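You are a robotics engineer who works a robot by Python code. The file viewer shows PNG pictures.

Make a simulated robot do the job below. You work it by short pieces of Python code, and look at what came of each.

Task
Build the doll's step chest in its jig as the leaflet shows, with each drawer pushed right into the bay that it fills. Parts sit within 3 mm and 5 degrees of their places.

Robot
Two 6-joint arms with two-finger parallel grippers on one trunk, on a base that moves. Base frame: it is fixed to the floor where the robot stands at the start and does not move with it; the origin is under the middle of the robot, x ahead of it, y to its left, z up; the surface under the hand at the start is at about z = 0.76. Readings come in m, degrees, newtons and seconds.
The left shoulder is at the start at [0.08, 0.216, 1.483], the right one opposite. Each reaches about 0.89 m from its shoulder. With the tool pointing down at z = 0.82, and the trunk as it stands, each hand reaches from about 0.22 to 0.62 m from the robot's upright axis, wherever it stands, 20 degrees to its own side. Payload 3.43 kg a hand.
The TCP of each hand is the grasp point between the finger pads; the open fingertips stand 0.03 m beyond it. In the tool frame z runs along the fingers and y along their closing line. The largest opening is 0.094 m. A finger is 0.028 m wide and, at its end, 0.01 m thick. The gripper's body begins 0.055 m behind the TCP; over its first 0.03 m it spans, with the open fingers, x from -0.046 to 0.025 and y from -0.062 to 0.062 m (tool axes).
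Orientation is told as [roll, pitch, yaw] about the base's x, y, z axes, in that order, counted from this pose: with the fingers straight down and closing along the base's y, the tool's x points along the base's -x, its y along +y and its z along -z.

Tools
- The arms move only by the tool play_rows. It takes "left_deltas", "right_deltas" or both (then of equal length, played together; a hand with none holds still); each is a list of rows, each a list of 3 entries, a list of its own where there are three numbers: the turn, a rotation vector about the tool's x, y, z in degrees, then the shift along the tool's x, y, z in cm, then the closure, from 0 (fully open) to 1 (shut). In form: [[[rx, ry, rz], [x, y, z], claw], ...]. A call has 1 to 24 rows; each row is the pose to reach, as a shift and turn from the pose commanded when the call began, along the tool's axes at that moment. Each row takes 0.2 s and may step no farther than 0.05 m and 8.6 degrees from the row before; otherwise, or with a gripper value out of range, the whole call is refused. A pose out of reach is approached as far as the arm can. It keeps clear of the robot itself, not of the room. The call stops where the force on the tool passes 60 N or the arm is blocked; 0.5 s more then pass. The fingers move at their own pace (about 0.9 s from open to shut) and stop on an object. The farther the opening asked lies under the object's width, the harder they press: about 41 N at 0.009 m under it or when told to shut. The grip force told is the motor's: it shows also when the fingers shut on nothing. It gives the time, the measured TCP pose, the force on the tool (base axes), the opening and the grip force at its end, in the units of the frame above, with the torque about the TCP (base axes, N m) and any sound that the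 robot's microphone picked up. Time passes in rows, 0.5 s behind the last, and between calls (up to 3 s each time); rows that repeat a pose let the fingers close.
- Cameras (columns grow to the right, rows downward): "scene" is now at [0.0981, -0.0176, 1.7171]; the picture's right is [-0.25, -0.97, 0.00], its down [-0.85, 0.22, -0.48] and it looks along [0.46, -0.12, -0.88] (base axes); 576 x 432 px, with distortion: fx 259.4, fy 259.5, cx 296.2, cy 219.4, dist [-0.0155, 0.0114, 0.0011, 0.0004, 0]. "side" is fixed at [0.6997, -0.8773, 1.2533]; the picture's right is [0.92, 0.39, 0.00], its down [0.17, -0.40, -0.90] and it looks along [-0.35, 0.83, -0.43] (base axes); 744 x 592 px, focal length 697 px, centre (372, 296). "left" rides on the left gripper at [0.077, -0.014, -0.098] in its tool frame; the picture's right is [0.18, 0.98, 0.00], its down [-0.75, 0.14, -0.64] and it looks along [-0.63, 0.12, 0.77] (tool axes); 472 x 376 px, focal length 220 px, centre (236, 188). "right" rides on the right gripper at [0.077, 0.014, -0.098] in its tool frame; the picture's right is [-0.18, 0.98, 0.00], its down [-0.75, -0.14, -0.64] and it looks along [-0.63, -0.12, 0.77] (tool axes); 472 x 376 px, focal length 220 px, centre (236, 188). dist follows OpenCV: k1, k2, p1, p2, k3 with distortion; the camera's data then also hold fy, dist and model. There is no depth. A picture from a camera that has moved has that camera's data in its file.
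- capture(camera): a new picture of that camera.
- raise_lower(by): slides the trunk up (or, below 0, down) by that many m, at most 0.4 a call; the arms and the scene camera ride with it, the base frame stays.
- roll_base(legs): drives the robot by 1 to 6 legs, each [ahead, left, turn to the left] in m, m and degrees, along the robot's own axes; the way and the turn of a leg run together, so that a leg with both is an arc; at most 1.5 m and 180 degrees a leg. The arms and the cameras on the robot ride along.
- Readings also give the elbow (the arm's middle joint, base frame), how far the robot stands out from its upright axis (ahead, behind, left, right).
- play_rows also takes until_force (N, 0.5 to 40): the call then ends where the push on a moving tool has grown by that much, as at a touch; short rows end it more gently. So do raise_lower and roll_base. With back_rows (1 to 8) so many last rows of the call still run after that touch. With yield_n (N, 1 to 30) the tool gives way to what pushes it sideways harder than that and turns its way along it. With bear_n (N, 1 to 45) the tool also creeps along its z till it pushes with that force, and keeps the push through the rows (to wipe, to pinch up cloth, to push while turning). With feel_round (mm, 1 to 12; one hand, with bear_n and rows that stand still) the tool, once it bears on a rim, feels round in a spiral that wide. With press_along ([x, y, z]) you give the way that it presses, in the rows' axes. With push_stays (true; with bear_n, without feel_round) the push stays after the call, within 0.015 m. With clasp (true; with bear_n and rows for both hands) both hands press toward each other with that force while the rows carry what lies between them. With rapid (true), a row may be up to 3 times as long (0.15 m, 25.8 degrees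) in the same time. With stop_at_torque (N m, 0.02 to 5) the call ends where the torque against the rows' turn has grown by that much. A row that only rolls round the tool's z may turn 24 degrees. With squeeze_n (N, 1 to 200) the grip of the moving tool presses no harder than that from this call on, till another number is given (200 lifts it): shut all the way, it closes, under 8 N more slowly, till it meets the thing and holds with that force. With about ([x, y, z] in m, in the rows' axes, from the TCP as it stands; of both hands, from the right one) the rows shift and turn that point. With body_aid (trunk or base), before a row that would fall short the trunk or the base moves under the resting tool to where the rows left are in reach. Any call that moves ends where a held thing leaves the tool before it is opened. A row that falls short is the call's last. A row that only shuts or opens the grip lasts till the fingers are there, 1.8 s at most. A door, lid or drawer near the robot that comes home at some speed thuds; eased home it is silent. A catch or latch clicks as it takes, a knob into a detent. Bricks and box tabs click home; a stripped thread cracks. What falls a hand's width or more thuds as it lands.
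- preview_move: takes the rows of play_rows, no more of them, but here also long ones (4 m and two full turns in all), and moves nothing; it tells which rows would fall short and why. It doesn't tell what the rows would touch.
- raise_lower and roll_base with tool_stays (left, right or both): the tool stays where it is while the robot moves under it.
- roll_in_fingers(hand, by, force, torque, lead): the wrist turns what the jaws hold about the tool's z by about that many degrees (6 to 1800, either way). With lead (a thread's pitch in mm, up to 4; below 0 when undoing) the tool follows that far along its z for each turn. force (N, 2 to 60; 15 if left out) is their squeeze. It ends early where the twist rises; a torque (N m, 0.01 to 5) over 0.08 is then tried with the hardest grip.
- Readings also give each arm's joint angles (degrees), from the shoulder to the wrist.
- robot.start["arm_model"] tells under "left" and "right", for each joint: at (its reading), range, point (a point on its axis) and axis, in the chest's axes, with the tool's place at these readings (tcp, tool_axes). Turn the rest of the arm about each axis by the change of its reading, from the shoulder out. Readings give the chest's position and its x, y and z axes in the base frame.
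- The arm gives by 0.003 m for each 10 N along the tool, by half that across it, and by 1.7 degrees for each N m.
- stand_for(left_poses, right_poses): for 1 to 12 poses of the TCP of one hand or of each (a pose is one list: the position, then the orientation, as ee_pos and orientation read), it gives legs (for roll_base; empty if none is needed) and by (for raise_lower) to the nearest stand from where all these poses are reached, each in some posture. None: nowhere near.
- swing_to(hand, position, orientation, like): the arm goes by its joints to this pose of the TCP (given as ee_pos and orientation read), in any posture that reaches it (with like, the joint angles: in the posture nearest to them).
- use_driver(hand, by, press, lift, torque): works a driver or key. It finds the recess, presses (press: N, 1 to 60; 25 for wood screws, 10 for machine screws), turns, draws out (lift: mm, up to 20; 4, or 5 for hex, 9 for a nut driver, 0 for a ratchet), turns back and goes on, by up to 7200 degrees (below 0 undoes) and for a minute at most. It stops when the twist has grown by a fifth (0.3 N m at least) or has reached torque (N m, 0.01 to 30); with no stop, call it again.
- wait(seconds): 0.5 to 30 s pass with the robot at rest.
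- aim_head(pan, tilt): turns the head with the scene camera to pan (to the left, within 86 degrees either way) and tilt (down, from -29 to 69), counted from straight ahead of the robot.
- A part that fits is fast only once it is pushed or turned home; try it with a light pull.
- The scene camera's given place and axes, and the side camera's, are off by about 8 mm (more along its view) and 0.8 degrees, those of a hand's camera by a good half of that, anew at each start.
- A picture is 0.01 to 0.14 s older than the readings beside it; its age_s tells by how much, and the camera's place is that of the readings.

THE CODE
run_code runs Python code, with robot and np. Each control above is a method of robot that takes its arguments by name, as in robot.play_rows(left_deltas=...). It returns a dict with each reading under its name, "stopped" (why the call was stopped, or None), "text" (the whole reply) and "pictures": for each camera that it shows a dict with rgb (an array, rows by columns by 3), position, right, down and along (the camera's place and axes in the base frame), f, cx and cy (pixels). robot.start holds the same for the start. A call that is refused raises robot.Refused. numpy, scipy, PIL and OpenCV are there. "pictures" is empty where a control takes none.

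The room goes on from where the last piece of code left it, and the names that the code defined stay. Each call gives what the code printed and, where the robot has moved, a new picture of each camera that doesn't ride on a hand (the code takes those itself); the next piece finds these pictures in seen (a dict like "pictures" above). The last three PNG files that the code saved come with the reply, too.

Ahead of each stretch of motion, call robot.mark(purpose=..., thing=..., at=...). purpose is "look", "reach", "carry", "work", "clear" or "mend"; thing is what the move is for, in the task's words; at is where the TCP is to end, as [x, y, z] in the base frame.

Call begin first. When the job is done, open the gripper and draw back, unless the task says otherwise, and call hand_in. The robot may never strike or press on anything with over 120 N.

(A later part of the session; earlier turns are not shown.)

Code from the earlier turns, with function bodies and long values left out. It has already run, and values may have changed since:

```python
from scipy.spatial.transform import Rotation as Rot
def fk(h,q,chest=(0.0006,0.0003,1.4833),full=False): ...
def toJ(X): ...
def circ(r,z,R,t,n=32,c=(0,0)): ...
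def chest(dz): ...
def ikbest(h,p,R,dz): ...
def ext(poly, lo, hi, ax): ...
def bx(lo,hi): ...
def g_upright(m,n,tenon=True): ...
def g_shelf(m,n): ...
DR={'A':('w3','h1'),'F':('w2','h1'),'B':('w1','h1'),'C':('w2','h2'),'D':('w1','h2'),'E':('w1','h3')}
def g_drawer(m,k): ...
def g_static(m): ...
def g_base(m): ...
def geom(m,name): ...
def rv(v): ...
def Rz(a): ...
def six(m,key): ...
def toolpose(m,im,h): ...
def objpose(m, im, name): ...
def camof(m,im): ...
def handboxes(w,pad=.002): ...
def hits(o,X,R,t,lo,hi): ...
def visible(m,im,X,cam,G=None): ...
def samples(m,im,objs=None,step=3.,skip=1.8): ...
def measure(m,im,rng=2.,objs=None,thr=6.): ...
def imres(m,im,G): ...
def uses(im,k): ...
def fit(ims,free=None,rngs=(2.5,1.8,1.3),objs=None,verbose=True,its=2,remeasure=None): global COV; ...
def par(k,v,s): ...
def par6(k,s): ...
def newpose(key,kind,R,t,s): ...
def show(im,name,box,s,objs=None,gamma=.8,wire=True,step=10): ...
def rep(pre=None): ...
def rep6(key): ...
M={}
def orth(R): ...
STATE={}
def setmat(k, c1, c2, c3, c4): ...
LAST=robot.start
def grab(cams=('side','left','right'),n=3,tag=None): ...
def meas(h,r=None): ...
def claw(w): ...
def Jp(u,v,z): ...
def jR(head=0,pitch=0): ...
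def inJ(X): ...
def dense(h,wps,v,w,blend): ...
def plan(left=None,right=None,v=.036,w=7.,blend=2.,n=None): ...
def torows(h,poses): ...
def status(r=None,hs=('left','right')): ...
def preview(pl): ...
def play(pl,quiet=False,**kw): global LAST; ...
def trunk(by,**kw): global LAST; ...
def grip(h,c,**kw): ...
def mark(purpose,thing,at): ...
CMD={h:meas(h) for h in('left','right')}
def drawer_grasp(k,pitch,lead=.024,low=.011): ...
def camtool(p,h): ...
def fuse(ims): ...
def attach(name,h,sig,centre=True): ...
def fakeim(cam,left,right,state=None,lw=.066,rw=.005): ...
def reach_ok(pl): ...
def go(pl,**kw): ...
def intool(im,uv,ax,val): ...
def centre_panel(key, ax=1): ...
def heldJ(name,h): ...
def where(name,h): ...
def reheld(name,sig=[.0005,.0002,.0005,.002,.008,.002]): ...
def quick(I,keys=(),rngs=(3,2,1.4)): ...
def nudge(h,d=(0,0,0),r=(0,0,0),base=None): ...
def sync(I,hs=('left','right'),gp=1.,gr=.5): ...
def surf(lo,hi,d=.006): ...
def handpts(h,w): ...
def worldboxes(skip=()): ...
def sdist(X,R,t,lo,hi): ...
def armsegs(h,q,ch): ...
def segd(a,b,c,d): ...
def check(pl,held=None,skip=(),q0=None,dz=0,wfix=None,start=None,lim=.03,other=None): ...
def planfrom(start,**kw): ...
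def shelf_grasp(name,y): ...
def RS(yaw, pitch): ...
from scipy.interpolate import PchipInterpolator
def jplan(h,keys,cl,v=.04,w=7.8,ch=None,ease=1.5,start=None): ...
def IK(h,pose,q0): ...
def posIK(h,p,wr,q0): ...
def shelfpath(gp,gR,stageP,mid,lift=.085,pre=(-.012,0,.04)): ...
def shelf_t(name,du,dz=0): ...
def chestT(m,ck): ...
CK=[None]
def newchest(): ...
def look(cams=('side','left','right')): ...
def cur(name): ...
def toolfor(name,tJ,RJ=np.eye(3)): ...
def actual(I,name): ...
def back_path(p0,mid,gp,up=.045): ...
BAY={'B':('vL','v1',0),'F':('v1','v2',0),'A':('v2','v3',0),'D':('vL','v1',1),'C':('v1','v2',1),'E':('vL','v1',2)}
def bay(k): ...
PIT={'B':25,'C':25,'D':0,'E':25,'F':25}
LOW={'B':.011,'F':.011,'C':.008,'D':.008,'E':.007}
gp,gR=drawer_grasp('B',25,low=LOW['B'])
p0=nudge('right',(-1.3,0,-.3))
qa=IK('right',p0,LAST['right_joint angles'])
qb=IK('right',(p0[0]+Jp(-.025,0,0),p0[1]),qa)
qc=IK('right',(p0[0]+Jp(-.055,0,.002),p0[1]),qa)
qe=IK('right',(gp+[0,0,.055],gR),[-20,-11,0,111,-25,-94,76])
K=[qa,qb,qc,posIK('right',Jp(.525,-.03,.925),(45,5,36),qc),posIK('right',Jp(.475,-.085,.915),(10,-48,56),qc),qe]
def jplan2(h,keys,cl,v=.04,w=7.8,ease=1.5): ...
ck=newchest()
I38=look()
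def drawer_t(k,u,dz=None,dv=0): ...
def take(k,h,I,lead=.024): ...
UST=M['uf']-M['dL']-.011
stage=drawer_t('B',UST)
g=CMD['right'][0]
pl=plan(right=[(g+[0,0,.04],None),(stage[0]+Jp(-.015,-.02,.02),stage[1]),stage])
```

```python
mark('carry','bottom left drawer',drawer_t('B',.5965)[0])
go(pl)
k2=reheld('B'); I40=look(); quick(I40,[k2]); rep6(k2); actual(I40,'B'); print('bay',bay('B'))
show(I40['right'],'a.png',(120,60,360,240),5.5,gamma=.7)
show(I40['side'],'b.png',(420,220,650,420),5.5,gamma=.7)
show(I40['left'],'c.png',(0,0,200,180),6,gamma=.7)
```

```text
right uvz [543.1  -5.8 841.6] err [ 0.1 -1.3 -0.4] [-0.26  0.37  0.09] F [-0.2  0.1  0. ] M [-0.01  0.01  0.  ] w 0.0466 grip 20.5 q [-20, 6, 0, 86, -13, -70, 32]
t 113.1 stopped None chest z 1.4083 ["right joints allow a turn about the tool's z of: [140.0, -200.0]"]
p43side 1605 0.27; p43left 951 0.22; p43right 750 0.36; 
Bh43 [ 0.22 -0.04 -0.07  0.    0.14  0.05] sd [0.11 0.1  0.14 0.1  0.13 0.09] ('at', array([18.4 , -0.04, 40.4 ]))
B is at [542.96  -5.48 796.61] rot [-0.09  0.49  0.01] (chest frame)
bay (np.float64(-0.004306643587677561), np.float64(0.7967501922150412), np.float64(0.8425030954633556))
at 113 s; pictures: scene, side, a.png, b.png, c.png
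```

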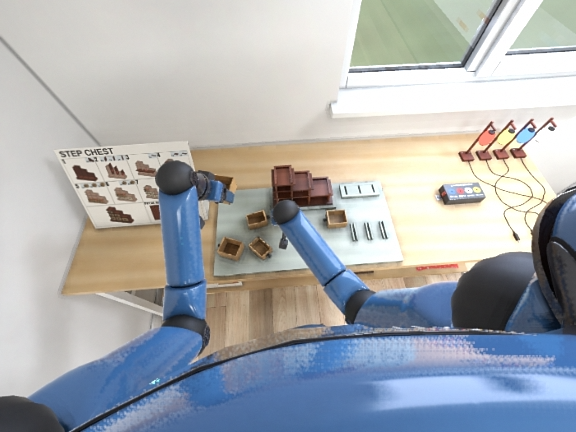

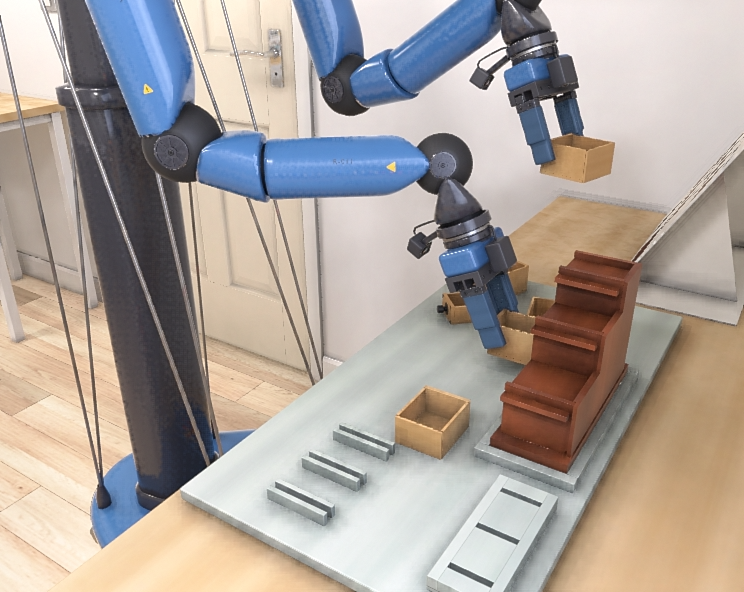

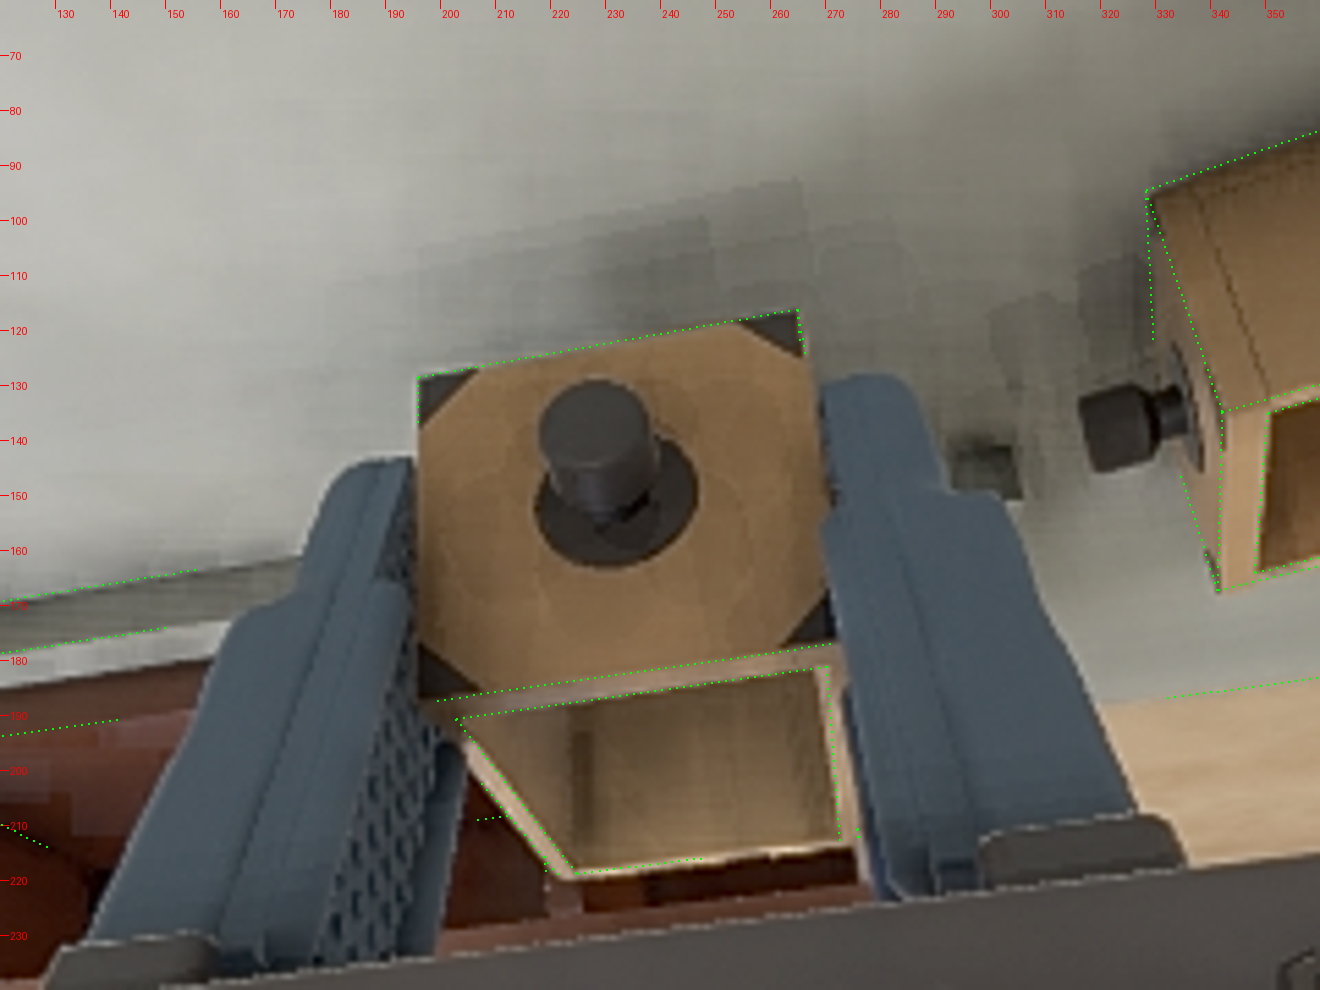

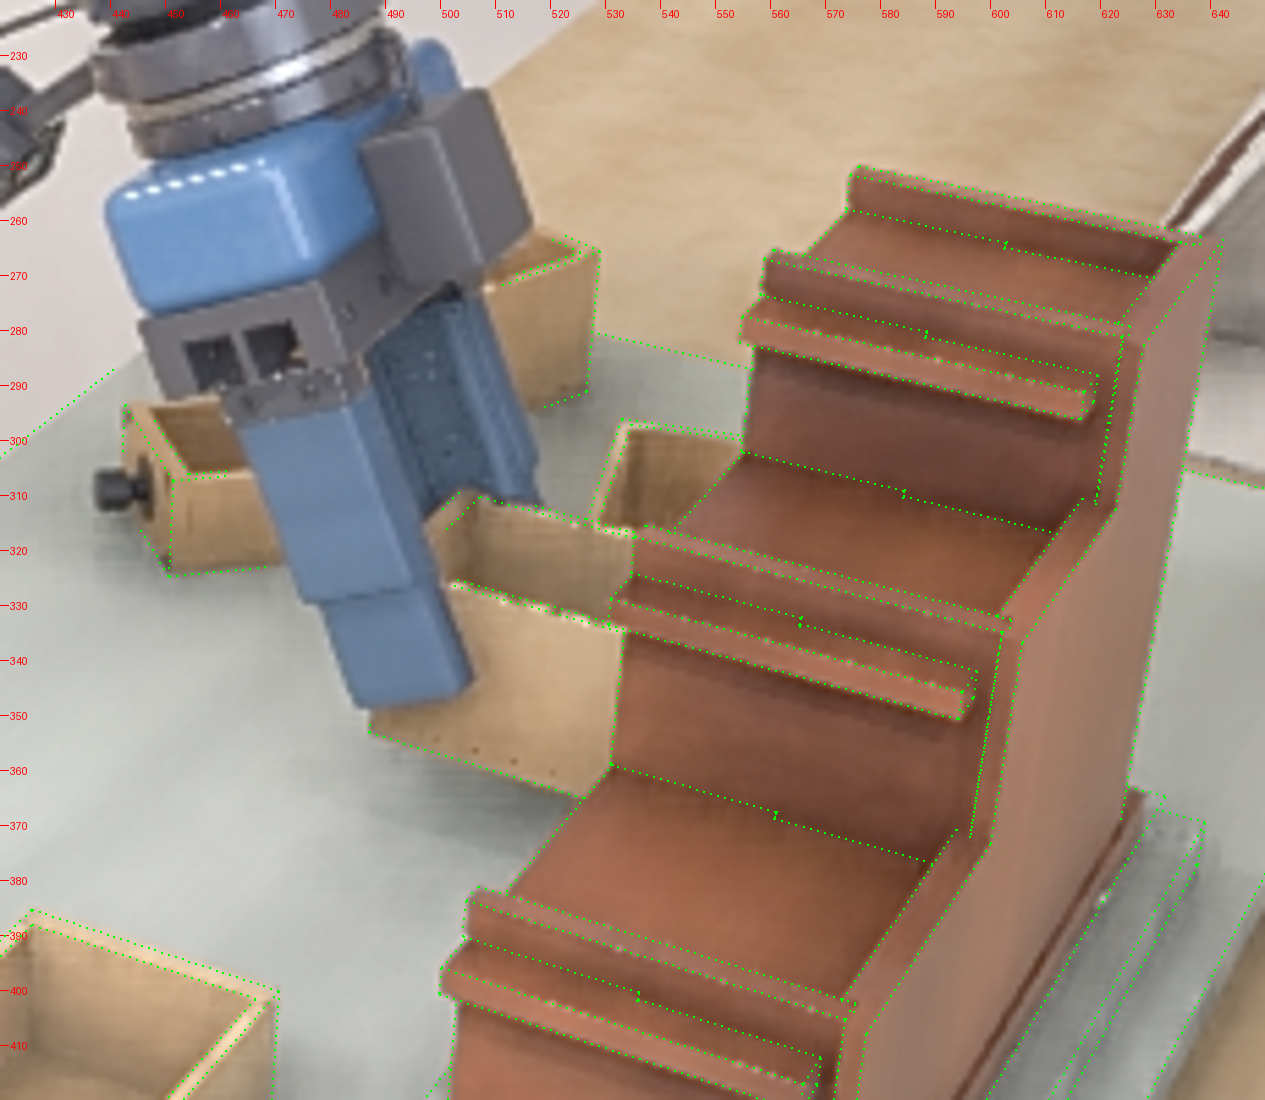

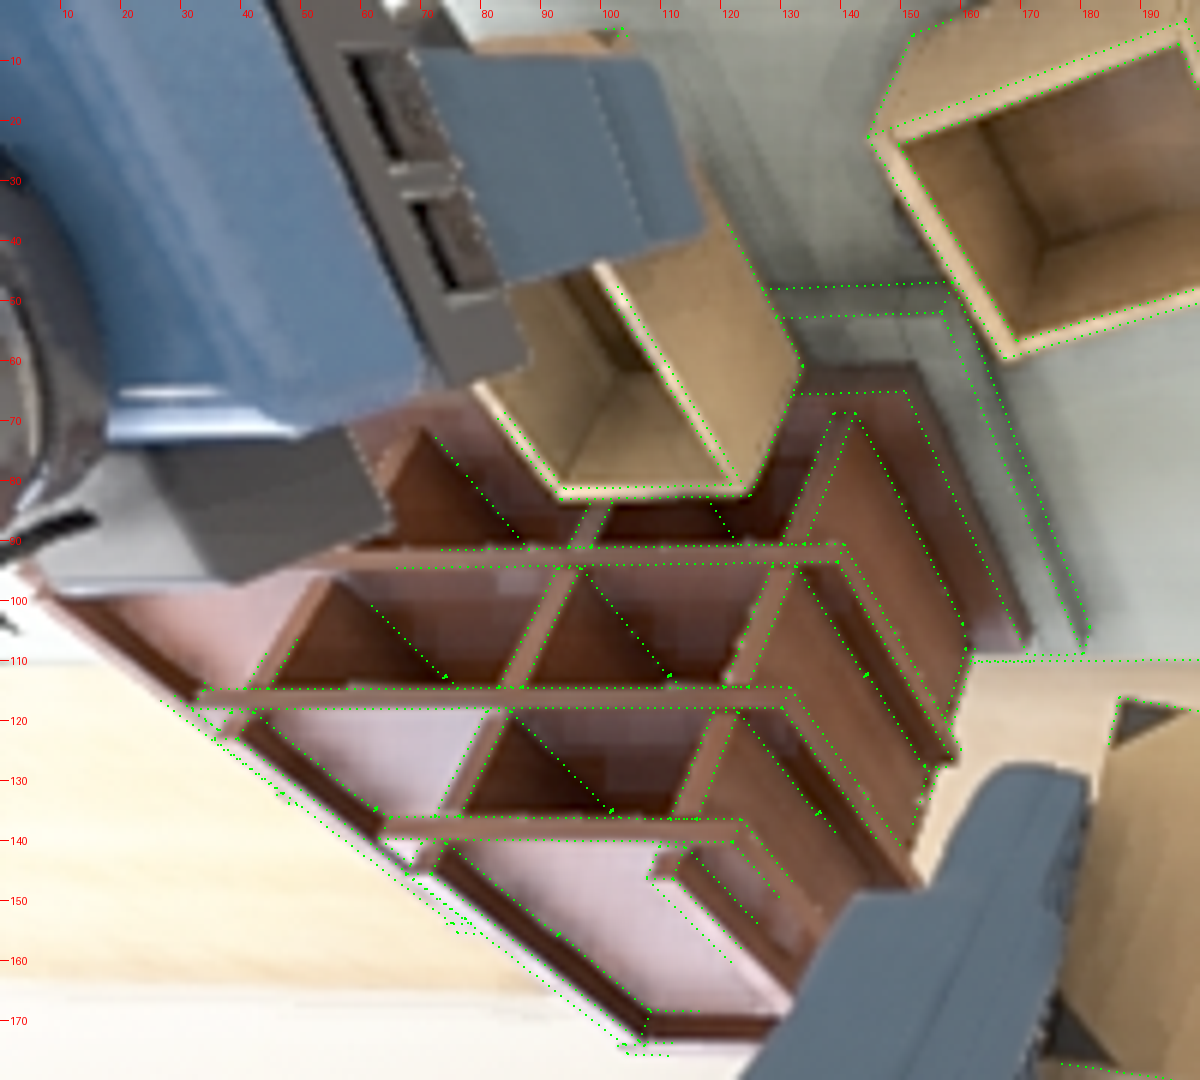

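```python
def slide_in(k,h,I,cams=('side','left','right'),front=.5965):
    sync(I,(h,),1,.8); L=M['dL']; row=BAY[k][2]; v,fl,ce=bay(k); mid=(ce-fl-M[DR[k][1]])/2+.0001
    R,t=heldJ(k,h); u0=t[0]+L
    seq=[(u,mid+(.0005 if row==0 and u<.621 else 0)) for u in (.616,.620,.623,.627,.631) if u>u0+.002]
    r=play({h:[(*drawer_t(k,u-L,dz),1.) for u,dz in seq]},until_force=4)
    ck=newchest(); k2=reheld(k); I=look(cams); quick(I,[ck,k2]); rep6(ck); R,t=actual(I,k)
    if r['stopped'] or t[0]+L<.6295 or abs(six(M,ck)[0]-.0004)>.0005: print('NOT IN'); return I,False
    sync(I,(h,),.7,.4)
    r=play({h:[(*drawer_t(k,u,mid-.0001),1.) for u in np.linspace(t[0]+.005,front,7)]},until_force=4)
    ck=newchest(); k2=reheld(k); I=look(cams); quick(I,[ck,k2]); rep6(ck); R,t=actual(I,k)
    return I,not r['stopped']
mark('work','bottom left drawer',drawer_t('B',.5965)[0])
I41,ok=slide_in('B','right',I40)
show(I41['side'],'b.png',(440,220,650,420),6,gamma=.7)
```

```text
right sync [-0.28 -1.05 -0.97] [-0.11  0.35  0.06]
right uvz [560.9  -4.6 842.8] err [-0.4 -0.1  0.8] [-0.24  0.11 -0.06] F [-0.8 -0.6  0.8] M [0.02 0.   0.  ] w 0.0466 grip 20.1 q [-19, 8, 0, 83, -13, -69, 31]
t 114.5 stopped None chest z 1.4083 ["right joints allow a turn about the tool's z of: [140.0, -200.0]"]
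p44side 1575 0.28; p44left 837 0.22; p44right 754 0.33; 
ch44 [ 0.34 -0.27  0.02 -0.    0.   -0.04] sd [0.05 0.08 0.04 0.01 0.01 0.04] 
B is at [561.69  -4.92 797.13] rot [-0.17  0.01 -0.02] (chest frame)
right sync [-0.14 -0.52 -0.44] [-0.16  0.11 -0.01]
right uvz [597.2  -3.8 842.1] err [1.3 0.7 0.2] [ 0.2  -0.18  0.05] F [-0.3  0.1  0.1] M [ 0.    0.05 -0.03] w 0.0466 grip 20.1 q [-17, 13, 0, 77, -12, -67, 29]
t 116.4 stopped None chest z 1.4083 ["right joints allow a turn about the tool's z of: [140.0, -200.0]"]
p45side 1549 0.28; p45left 641 0.24; p45right 876 0.31; 
ch45 [ 0.32 -0.23 -0.01  0.    0.   -0.  ] sd [0.05 0.07 0.03 0.01 0.01 0.03] 
B is at [597.04  -4.16 797.36] rot [ 0.29 -0.03 -0.18] (chest frame)
at 116 s; pictures: scene, side, b.png
```

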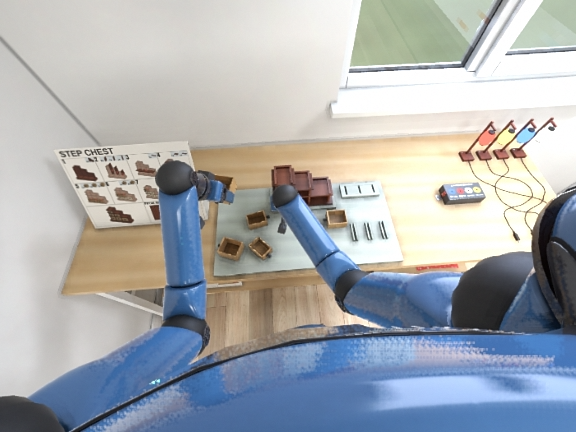

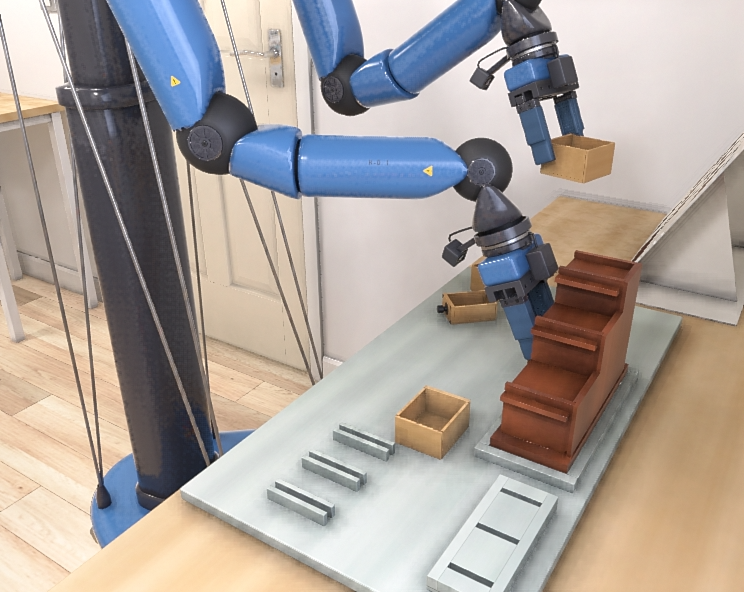

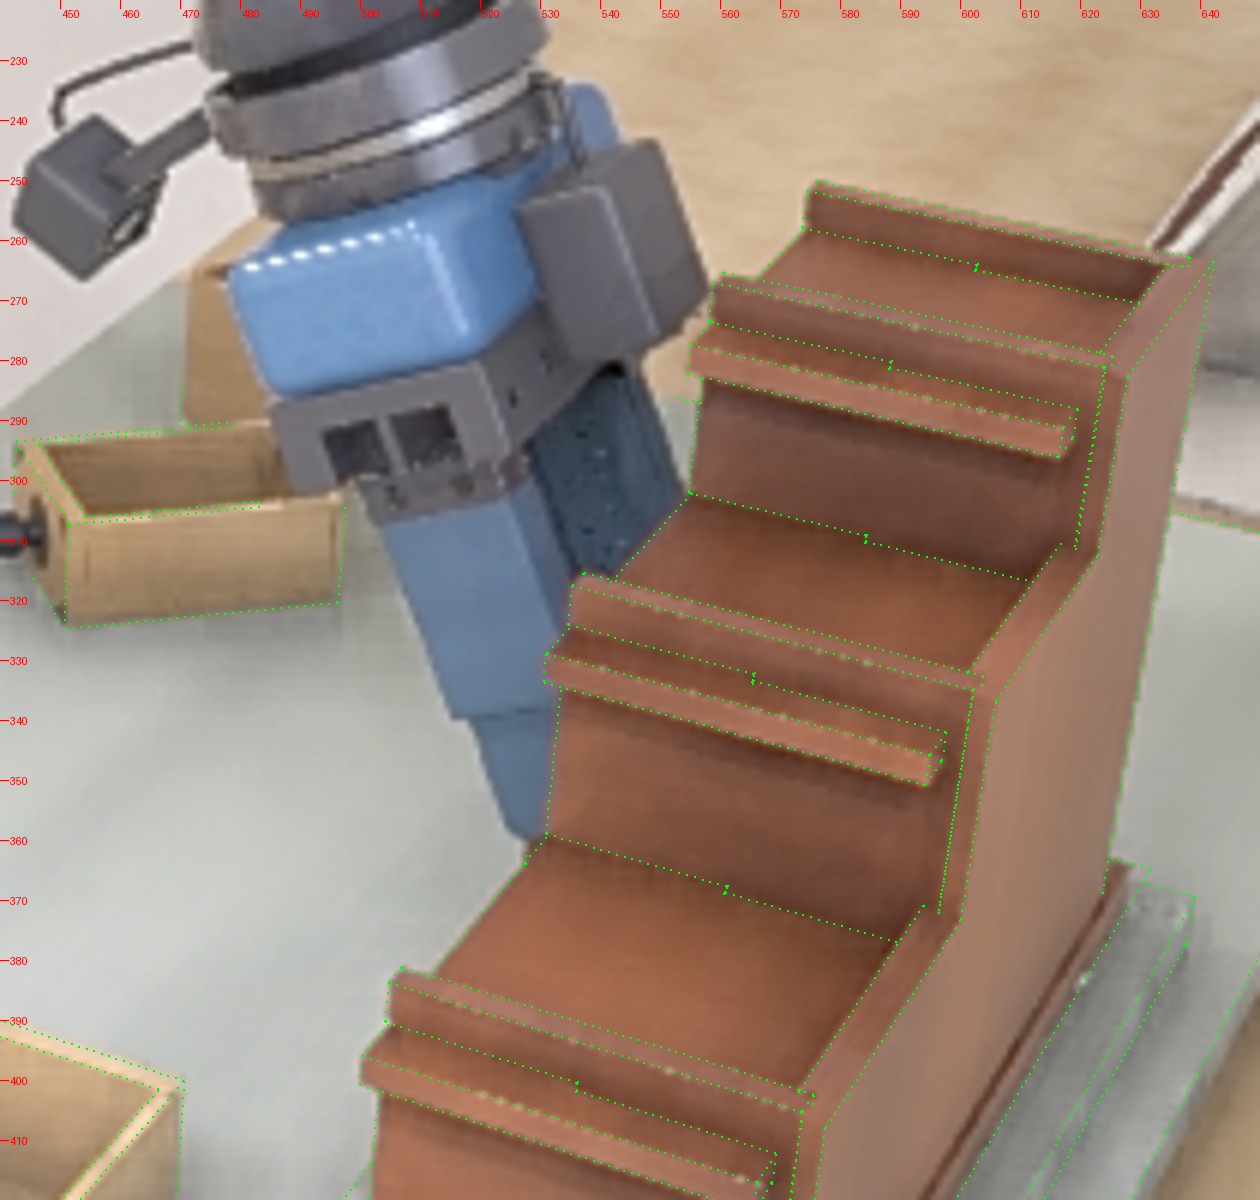

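```python
NAME={'B':'bottom left drawer','F':'bottom middle drawer','A':'bottom right drawer','C':'second-row right drawer','D':'second-row left drawer','E':'top drawer'}
def push_home(k,h,I,lead=.024,over=.002,cams=('side','left','right'),drop=0.,back=.029):
    sync(I,(h,),.7,.3); w=M[DR[k][0]]; v,fl,ce=bay(k); R,t=actual(I,k)
    p,Rt=CMD[h]; Rc,tc=chestT(M,CK[0]); pj=inJ(p); vv=v+tc[1]+(Rc@[.62,v,0])[1]-v
    uh=M['ku0']-M['dL']+six(M,CK[0])[0]-lead
    end=Jp(uh,vv,pj[2]-drop); mark('work',NAME[k],end)
    grip(h,claw(w+.010),quiet=True)
    key=k+'1'; newpose(key,'chest',np.eye(3),[t[0],v,fl],[.002,.0007,.0005,.005,.01,.012]); STATE[k]=key
    b=Jp(pj[0]-back,vv,pj[2]-drop)
    play({h:[(p+(b-p)*.45,Rt,claw(w+.010)),(b,Rt,claw(w+.010)),(b,Rt,claw(.021)),(b,Rt,claw(.021))]},quiet=True)
    n=int(np.ceil((uh-pj[0]+back)/.005))
    r=play({h:[(Jp(u,vv,pj[2]-drop),Rt,claw(.021)) for u in np.r_[np.linspace(pj[0]-back+.005,uh-.001,n-1),uh+over]]},until_force=4)
    key=k+'2'; newpose(key,'chest',np.eye(3),[M['ku0']-M['dL'],v,fl],[.002,.0007,.0005,.005,.01,.012]); STATE[k]=key
    ck=newchest(); I=look(cams); quick(I,[ck,key],rngs=(4,2.5,1.4)); rep6(ck); actual(I,k); return I
I42=push_home('B','right',I41)
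show(I42['right'],'a.png',(120,60,360,240),5.5,gamma=.7)
show(I42['left'],'c.png',(20,20,200,180),6,gamma=.7)
```

```text
right sync [ 0.32 -0.04 -0.17] [ 0.28 -0.14 -0.13]
B is at [597.04  -4.16 797.36] rot [ 0.29 -0.03 -0.18] (chest frame)
right uvz [599.3  -4.6 842. ] err [-3.5 -0.   0.2] [ 0.02 -0.14  0.05] F [-0.9  0.9 -0.1] M [-0.01  0.01  0.  ] w 0.0215 grip 0.1 q [-16, 14, 0, 76, -12, -67, 29]
t 122.3 stopped stopped in row 7 (right hand): the force on the tool changed by as much as was asked; the commanded pose now lies on the row's line, as far along as the tool got chest z 1.4082 ["right joints allow a turn about the tool's z of: [140.0, -200.0]", "stopped in row 7 (right hand): the force on the tool changed by as much as was asked; the commanded pose now lies on the row's line, as far along as the tool got"]
p46side 1557 0.28; p46left 681 0.24; p46right 886 0.29; 
ch46 [ 0.34 -0.21 -0.01  0.    0.   -0.01] sd [0.05 0.07 0.03 0.01 0.01 0.03] 
B is at [624.96  -4.32 796.9 ] rot [-0.    0.16 -0.03] (chest frame)
at 122 s; pictures: scene, side, a.png, c.png
```

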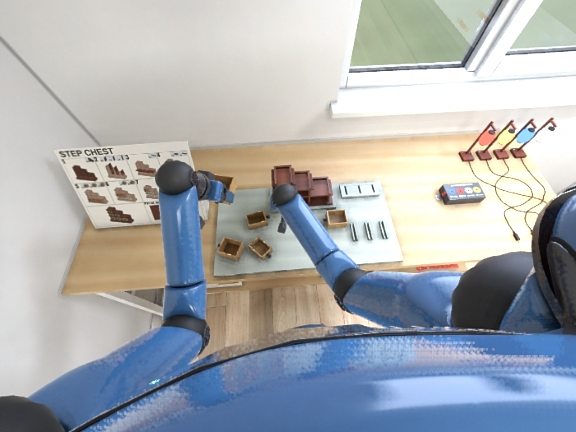

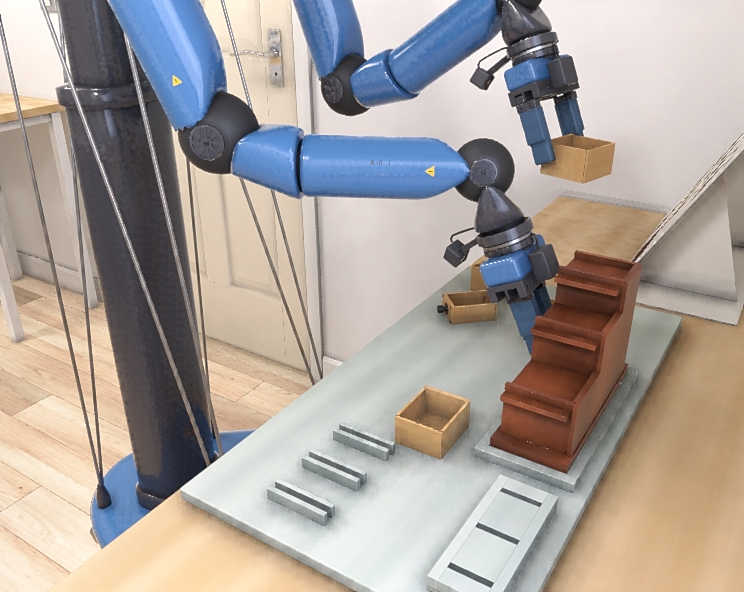

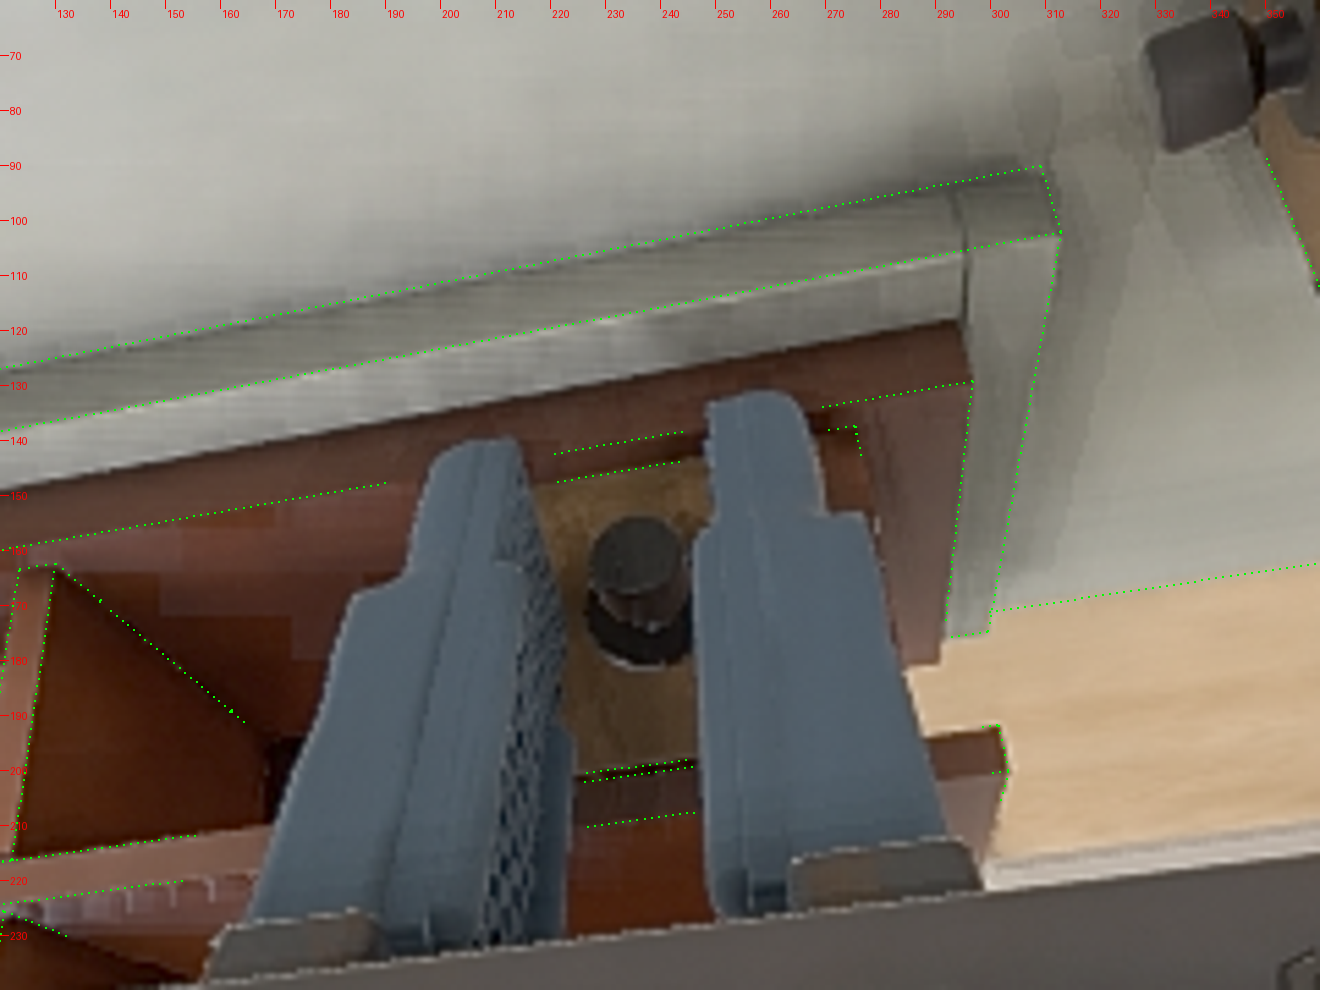

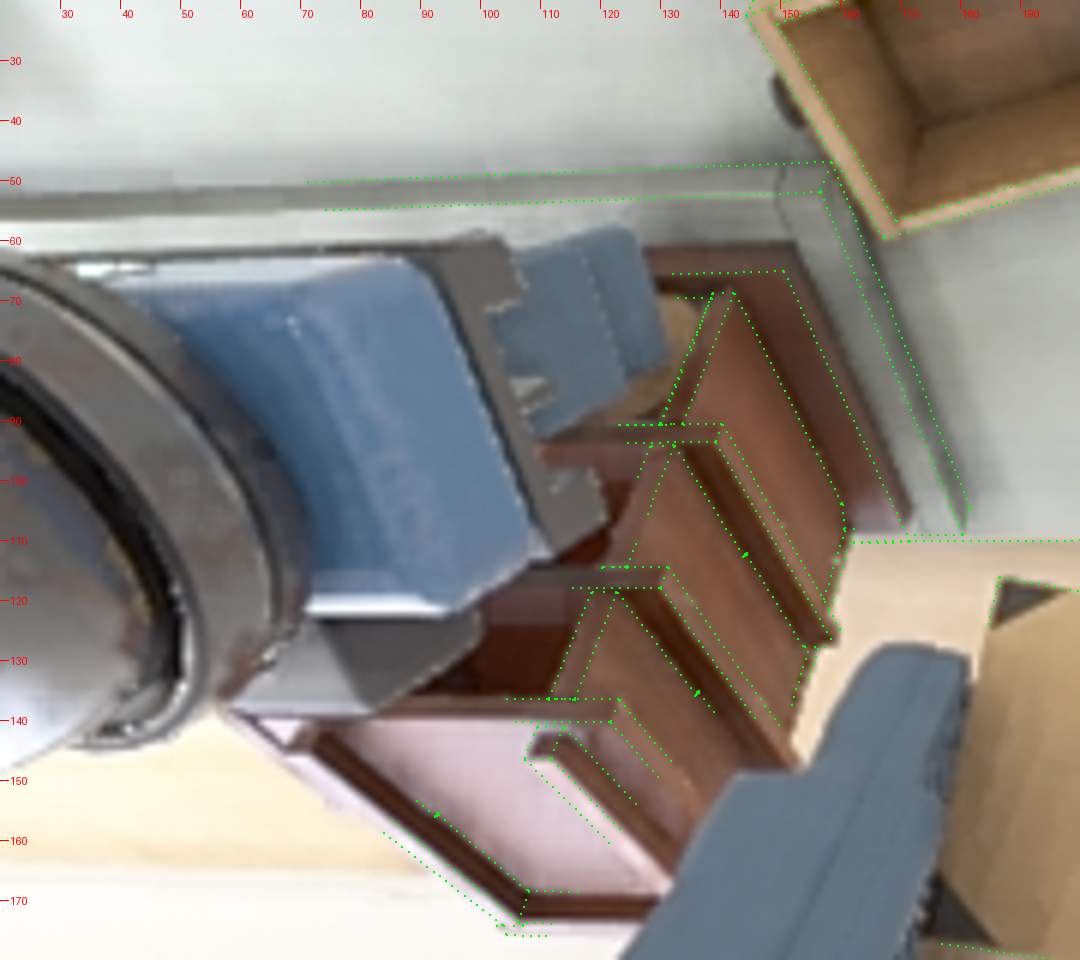

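```python
LOW['C']=.008
gp,gR=drawer_grasp('C',25,low=LOW['C']); p,R=CMD['right']
pl=plan(right=[(p+Jp(-.04,0,.003),None,claw(.021)),(Jp(.545,-.06,.872),jR(-40,25),claw(.045)),(gp+[0,0,.055],gR,claw(.076))])
check(pl); reach_ok(pl)
mark('reach',NAME['C'],gp)
go(pl)
I43=look(); quick(I43,['C0','B2']); rep6('C0'); actual(I43,'B')
show(I43['left'],'c.png',(20,20,200,180),6,gamma=.7,wire=False)
sync(I43,('right',),1,.5)
gp,gR=drawer_grasp('C',25,low=LOW['C']); check(plan(right=[(gp,gR,claw(M['w2']+.014))],v=.025))
```

```text
right 16 rows; joint margins [ 88  73  99  59 139  14  69] ikerr 0.0 max step [2 3 0 4 2 3 7] end [  -7   16    0   78  -24 -101  103]
    fingers-B 3@0, fingers-uT 5@0, fingers-base 5@0, fingers-sL 13@0, body-uT 14@0, body-base 14@0, body-sS 15@0, fingers-uS 23@14, fingers-sM 24@14, body-uM 25@15, body-sM 26@0, fingers-static 26@0, fingers-uM 27@14, fingers-C 29@15
    arm to arm 82@0
right uvz [ 551.8 -153.9  872.4] err [ 0.3 -0.2  1.5] [ 0.   -0.36  0.05] F [0.6 0.1 0.3] M [0.02 0.   0.  ] w 0.0753 grip 0.1 q [-7, 16, 0, 79, -24, -101, 103]
t 125.7 stopped None chest z 1.4083 ["right joints allow a turn about the tool's z of: [60.0, -270.0]"]
p47side 1564 0.27; p47left 997 0.25; p47right 396 0.3; 
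C0 [-1.2   0.96  0.14  0.   -0.   -0.19] sd [0.09 0.11 0.07 0.01 0.01 0.12] ('at', array([ 551.58, -155.28,    0.14]))
B is at [624.75  -4.38 796.78] rot [ 0.01 -0.06 -0.04] (chest frame)
right sync [0.25 0.56 0.67] [ 0.11 -0.44  0.01]
right 5 rows; joint margins [100  82  99  64 140  15  65] ikerr 0.0 max step [0 0 0 4 0 3 2] end [ -7  17   0  66 -24 -91 107]
    fingers-C 6@4, fingers-static 8@4, fingers-uS 20@1, fingers-base 20@4, fingers-sL 21@1, fingers-table 21@4, body-uM 21@4, body-sM 21@4, fingers-sM 22@2, body-sL 22@4, fingers-uM 25@2
    arm to arm 143@4
at 126 s; pictures: scene, side, c.png
```

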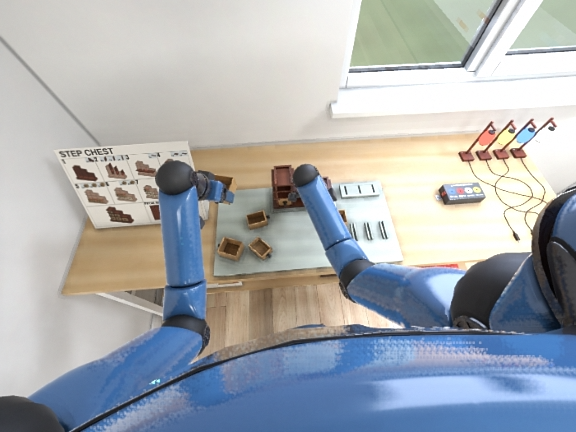

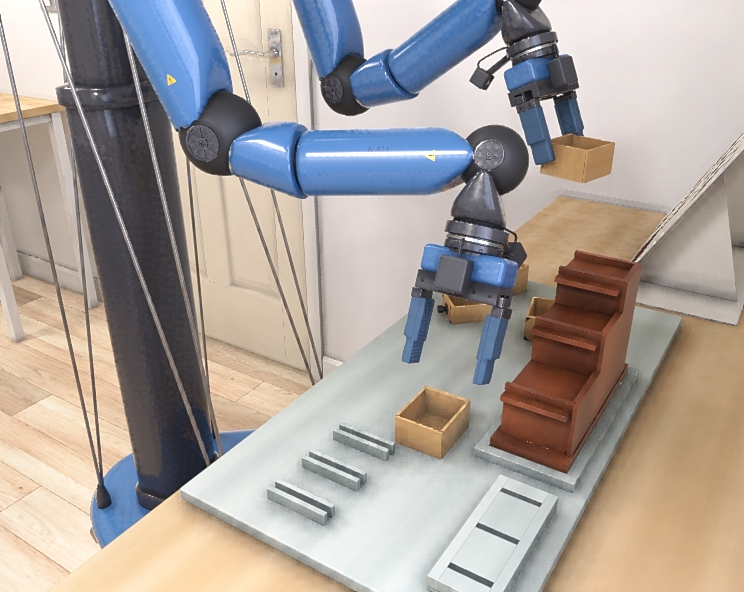

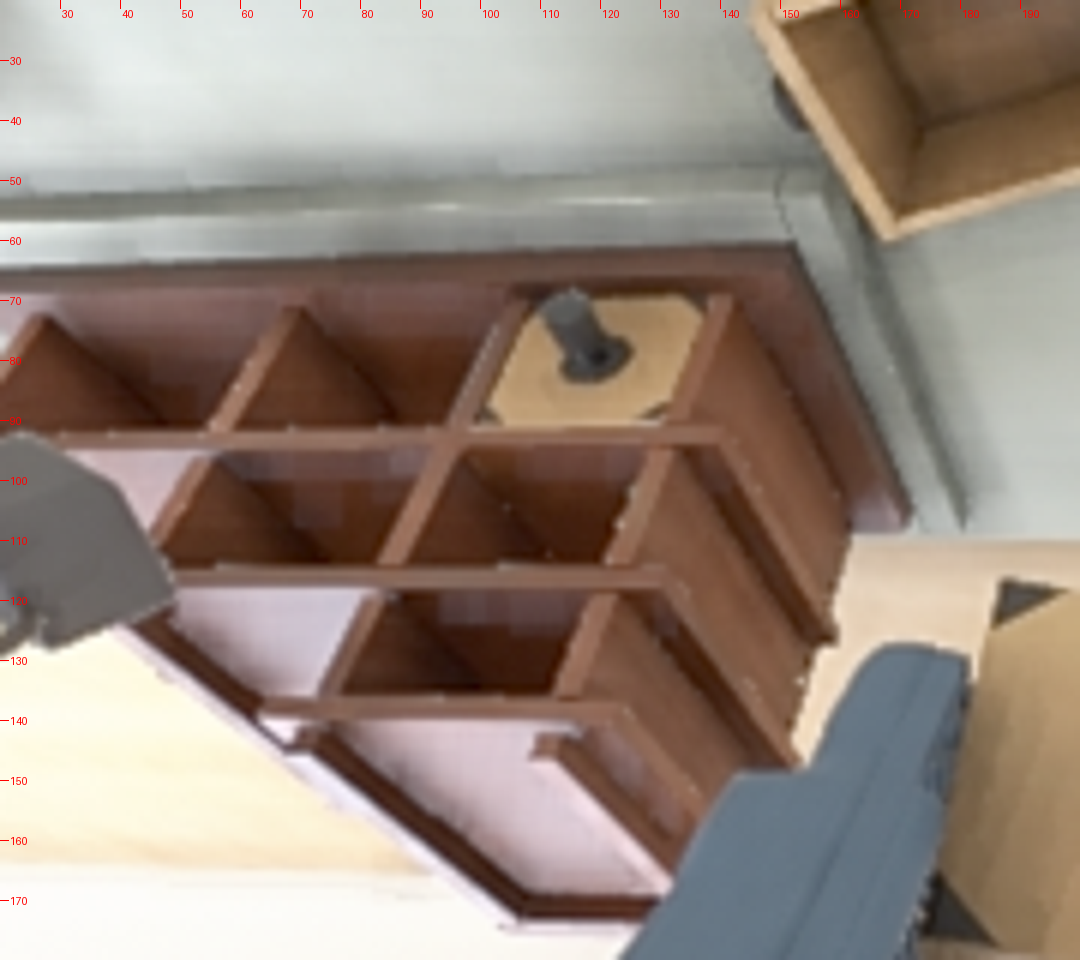

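```python
I44=take('C','right',I43)
sync(I43,('left',),1,.5)
stA=drawer_t('A',UST); enA=drawer_t('A',.601)
for dz in(-.13,-.14,-.15):
    gp,gR=drawer_grasp('F',25,low=LOW['F'])
    print(dz,ikbest('left',*enA,dz)[0],ikbest('left',*stA,dz)[0],ikbest('left',gp+[0,0,.05],gR,dz)[0])
DT=.065; RW=(Jp(.50,-.32,.945),jR(10,25)); g=CMD['right'][0]
pl=plan(left=[(Jp(.51,.0,.97),jR(-5,25)),(stA[0]+[0,0,DT+.004]+Jp(-.004,0,0),stA[1])],right=[(g+[0,0,.045],None),(Jp(.52,-.25,.91),jR(-50,25)),RW])
check({h:v[1:] for h,v in pl.items()},start={h:v[0] for h,v in pl.items()}); preview(pl)
```

```text
right sync [0. 0. 0.] [ 0.06 -0.22  0.  ]
right 5 rows; joint margins [100  82  99  64 140  15  65] ikerr 0.0 max step [0 1 0 4 0 3 2] end [ -7  17   0  66 -24 -91 107]
    fingers-C 6@4, fingers-static 8@4, fingers-uS 20@1, fingers-base 20@4, fingers-sL 21@1, fingers-table 21@4, body-uM 21@4, body-sM 21@4, fingers-sM 22@2, body-sL 22@4, fingers-uM 25@2
    arm to arm 143@4
right uvz [ 551.7 -154.5  815.4] err [ 0.2 -0.6 -0.4] [-0.    0.27  0.1 ] F [-0.1 -0.   1.4] M [-0.01 -0.02  0.  ] w 0.0567 grip 18.7 q [-7, 17, 0, 67, -24, -91, 107]
t 128.4 stopped None chest z 1.4083 ["right joints allow a turn about the tool's z of: [60.0, -280.0]"]
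p48side 1489 0.28; p48right 288 0.29; 
Ch48 [-1.08  0.09  0.15  0.02  0.93  0.02] sd [0.13 0.08 0.15 0.1  0.15 0.09] ('at', array([15.05,  0.09, 37.98]))
left sync [-0.42  0.21  0.25] [ 0.03 -0.01  0.06]
-0.13 [-47.  46.   0.  33. -18. -59.  44.] [-51.  33.   0.  56. -18. -70.  44.] [   0.   19.    0.   83.   23. -114. -114.]
-0.14 [-47.  45.   0.  37. -18. -62.  43.] [-51.  33.   0.  58. -18. -72.  44.] [   0.   19.    0.   85.   24. -116. -113.]
-0.15 [-47.  44.   0.  40. -17. -64.  42.] [-51.  33.   0.  61. -17. -74.  43.] [   0.   20.    0.   86.   24. -117. -112.]
left 17 rows; joint margins [ 56  78  99  36 146  16 128] ikerr 0.0 max step [3 3 0 6 2 3 4] end [-51  32   0  60 -18 -73  44]
    held-uM 15@16, held-sM 15@16, held-uS 17@16, held-sL 23@16, held-sS 25@12, held-uT 27@12
right 17 rows; joint margins [ 73  61  99  32 139  17  68] ikerr 0.0 max step [ 3  3  0  7  4  2 10] end [ 34  -2   0 115  14 -91 -32]
    held-static 14@0, body-sM 22@0, body-uM 22@0, fingers-static 23@0, fingers-base 29@0, fingers-uS 29@0, fingers-sL 30@0
    arm to arm 73@16
rows 18 every row is in reach
at 128 s; pictures: scene, side
```

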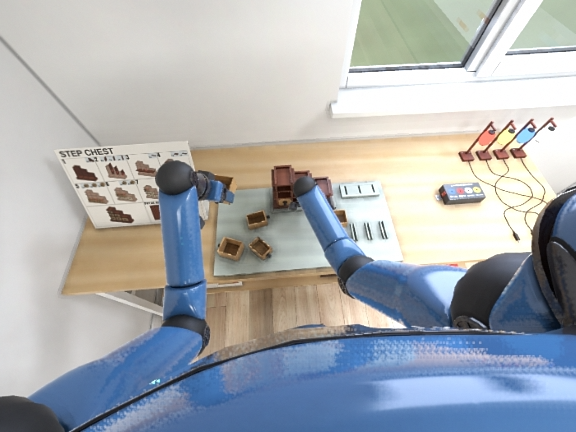

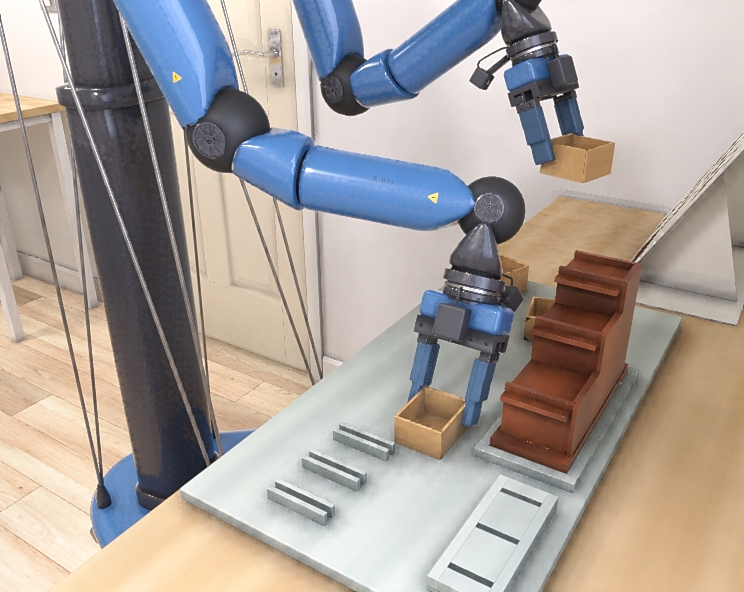

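```python
DT=.05; RW=(Jp(.50,-.32,.935),jR(10,25))
pl=plan(left=[(Jp(.51,.0,.96),jR(-5,25)),(stA[0]+[0,0,DT+.003]+Jp(-.002,0,0),stA[1])],right=[(g+[0,0,.045],None),(Jp(.52,-.25,.905),jR(-50,25)),RW])
check({h:v[1:] for h,v in pl.items()},start={h:v[0] for h,v in pl.items()})
mark('carry',NAME['A'],drawer_t('A',.5965)[0])
go(pl)
trunk(-DT)
ck=newchest(); k2=reheld('A',[.001,.0002,.001,.002,.015,.002]); k3=reheld('C'); I45=look(); quick(I45,[k2,k3,ck],rngs=(4,2.5,1.4)); rep6(k2); rep6(k3); rep6(ck); actual(I45,'A'); print('bay',bay('A'))
show(I45['left'],'a.png',(120,60,380,260),5,gamma=.7)
show(I45['side'],'b.png',(360,260,620,480),5,gamma=.7)
```

```text
left 17 rows; joint margins [ 56  78  99  36 146  16 127] ikerr 0.0 max step [3 3 0 7 2 3 4] end [-51  33   0  56 -18 -70  45]
    held-uS 13@16, held-uM 13@16, held-sM 13@16, held-sL 13@16, held-sS 24@12, held-uT 26@12
right 17 rows; joint margins [ 73  61  99  33 139  17  68] ikerr 0.0 max step [ 3  3  0  7  4  2 10] end [ 34  -3   0 113  14 -89 -32]
    held-static 14@0, body-sM 22@0, body-uM 22@0, fingers-static 23@0, fingers-base 29@0, fingers-uS 29@0, fingers-sL 30@0
    arm to arm 73@16
left uvz [ 540.1 -132.2  896.1] err [ 0.2  0.3 -0.5] [ 0.1   0.04 -0.01] F [-0.2  0.1 -0.1] M [-0.02 -0.02 -0.02] w 0.0666 grip 19.0 q [-51, 33, 0, 56, -18, -70, 45]
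right uvz [ 499.7 -319.5  935.1] err [-0.3  0.5  0.1] [-0.12  0.18 -0.34] F [-0.4 -0.1 -0.7] M [0.01 0.03 0.01] w 0.0567 grip 19.3 q [34, -3, 0, 114, 14, -90, -32]
t 132.7 stopped None chest z 1.4083 ["left joints allow a turn about the tool's z of: [210.0, -120.0]", "right joints allow a turn about the tool's z of: [200.0, -140.0]"]
left uvz [ 540.7 -132.1  846.3] err [ 0.8  0.4 -0.3] [ 0.1   0.04 -0.01] F [ 0.4 -0.7 -0.7] M [-0.04 -0.01 -0.02] w 0.0666 grip 19.6 q [-51, 33, 0, 56, -18, -70, 45]
right uvz [ 499.  -320.1  886. ] err [-1.  -0.1  1. ] [-0.11  0.08 -0.34] F [ 0.5  0.3 -0.4] M [-0.05  0.03  0.01] w 0.0567 grip 19.0 q [34, -3, 0, 114, 14, -90, -32]
t 133.9 stopped None chest z 1.3593 []
p49side 1636 0.27; p49left 539 0.28; p49right 391 0.21; 
Ah49 [ 0.35 -0.02 -0.41 -0.01  0.08 -0.01] sd [0.12 0.08 0.14 0.1  0.12 0.08] ('at', array([18.4 , -0.21, 41.96]))
Ch49 [-0.07 -0.09  0.19 -0.07 -0.05 -0.  ] sd [0.12 0.09 0.16 0.1  0.13 0.09] ('at', array([14.99, -0.01, 38.17]))
ch49 [ 0.3  -0.32 -0.02  0.    0.   -0.06] sd [0.05 0.09 0.04 0.01 0.01 0.04] 
A is at [ 541.55 -132.31  801.32] rot [0.08 0.15 0.14] (chest frame)
bay (np.float64(-0.13231371741680525), np.float64(0.7967501922150412), np.float64(0.8425030954633556))
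at 134 s; pictures: scene, side, a.png, b.png
```

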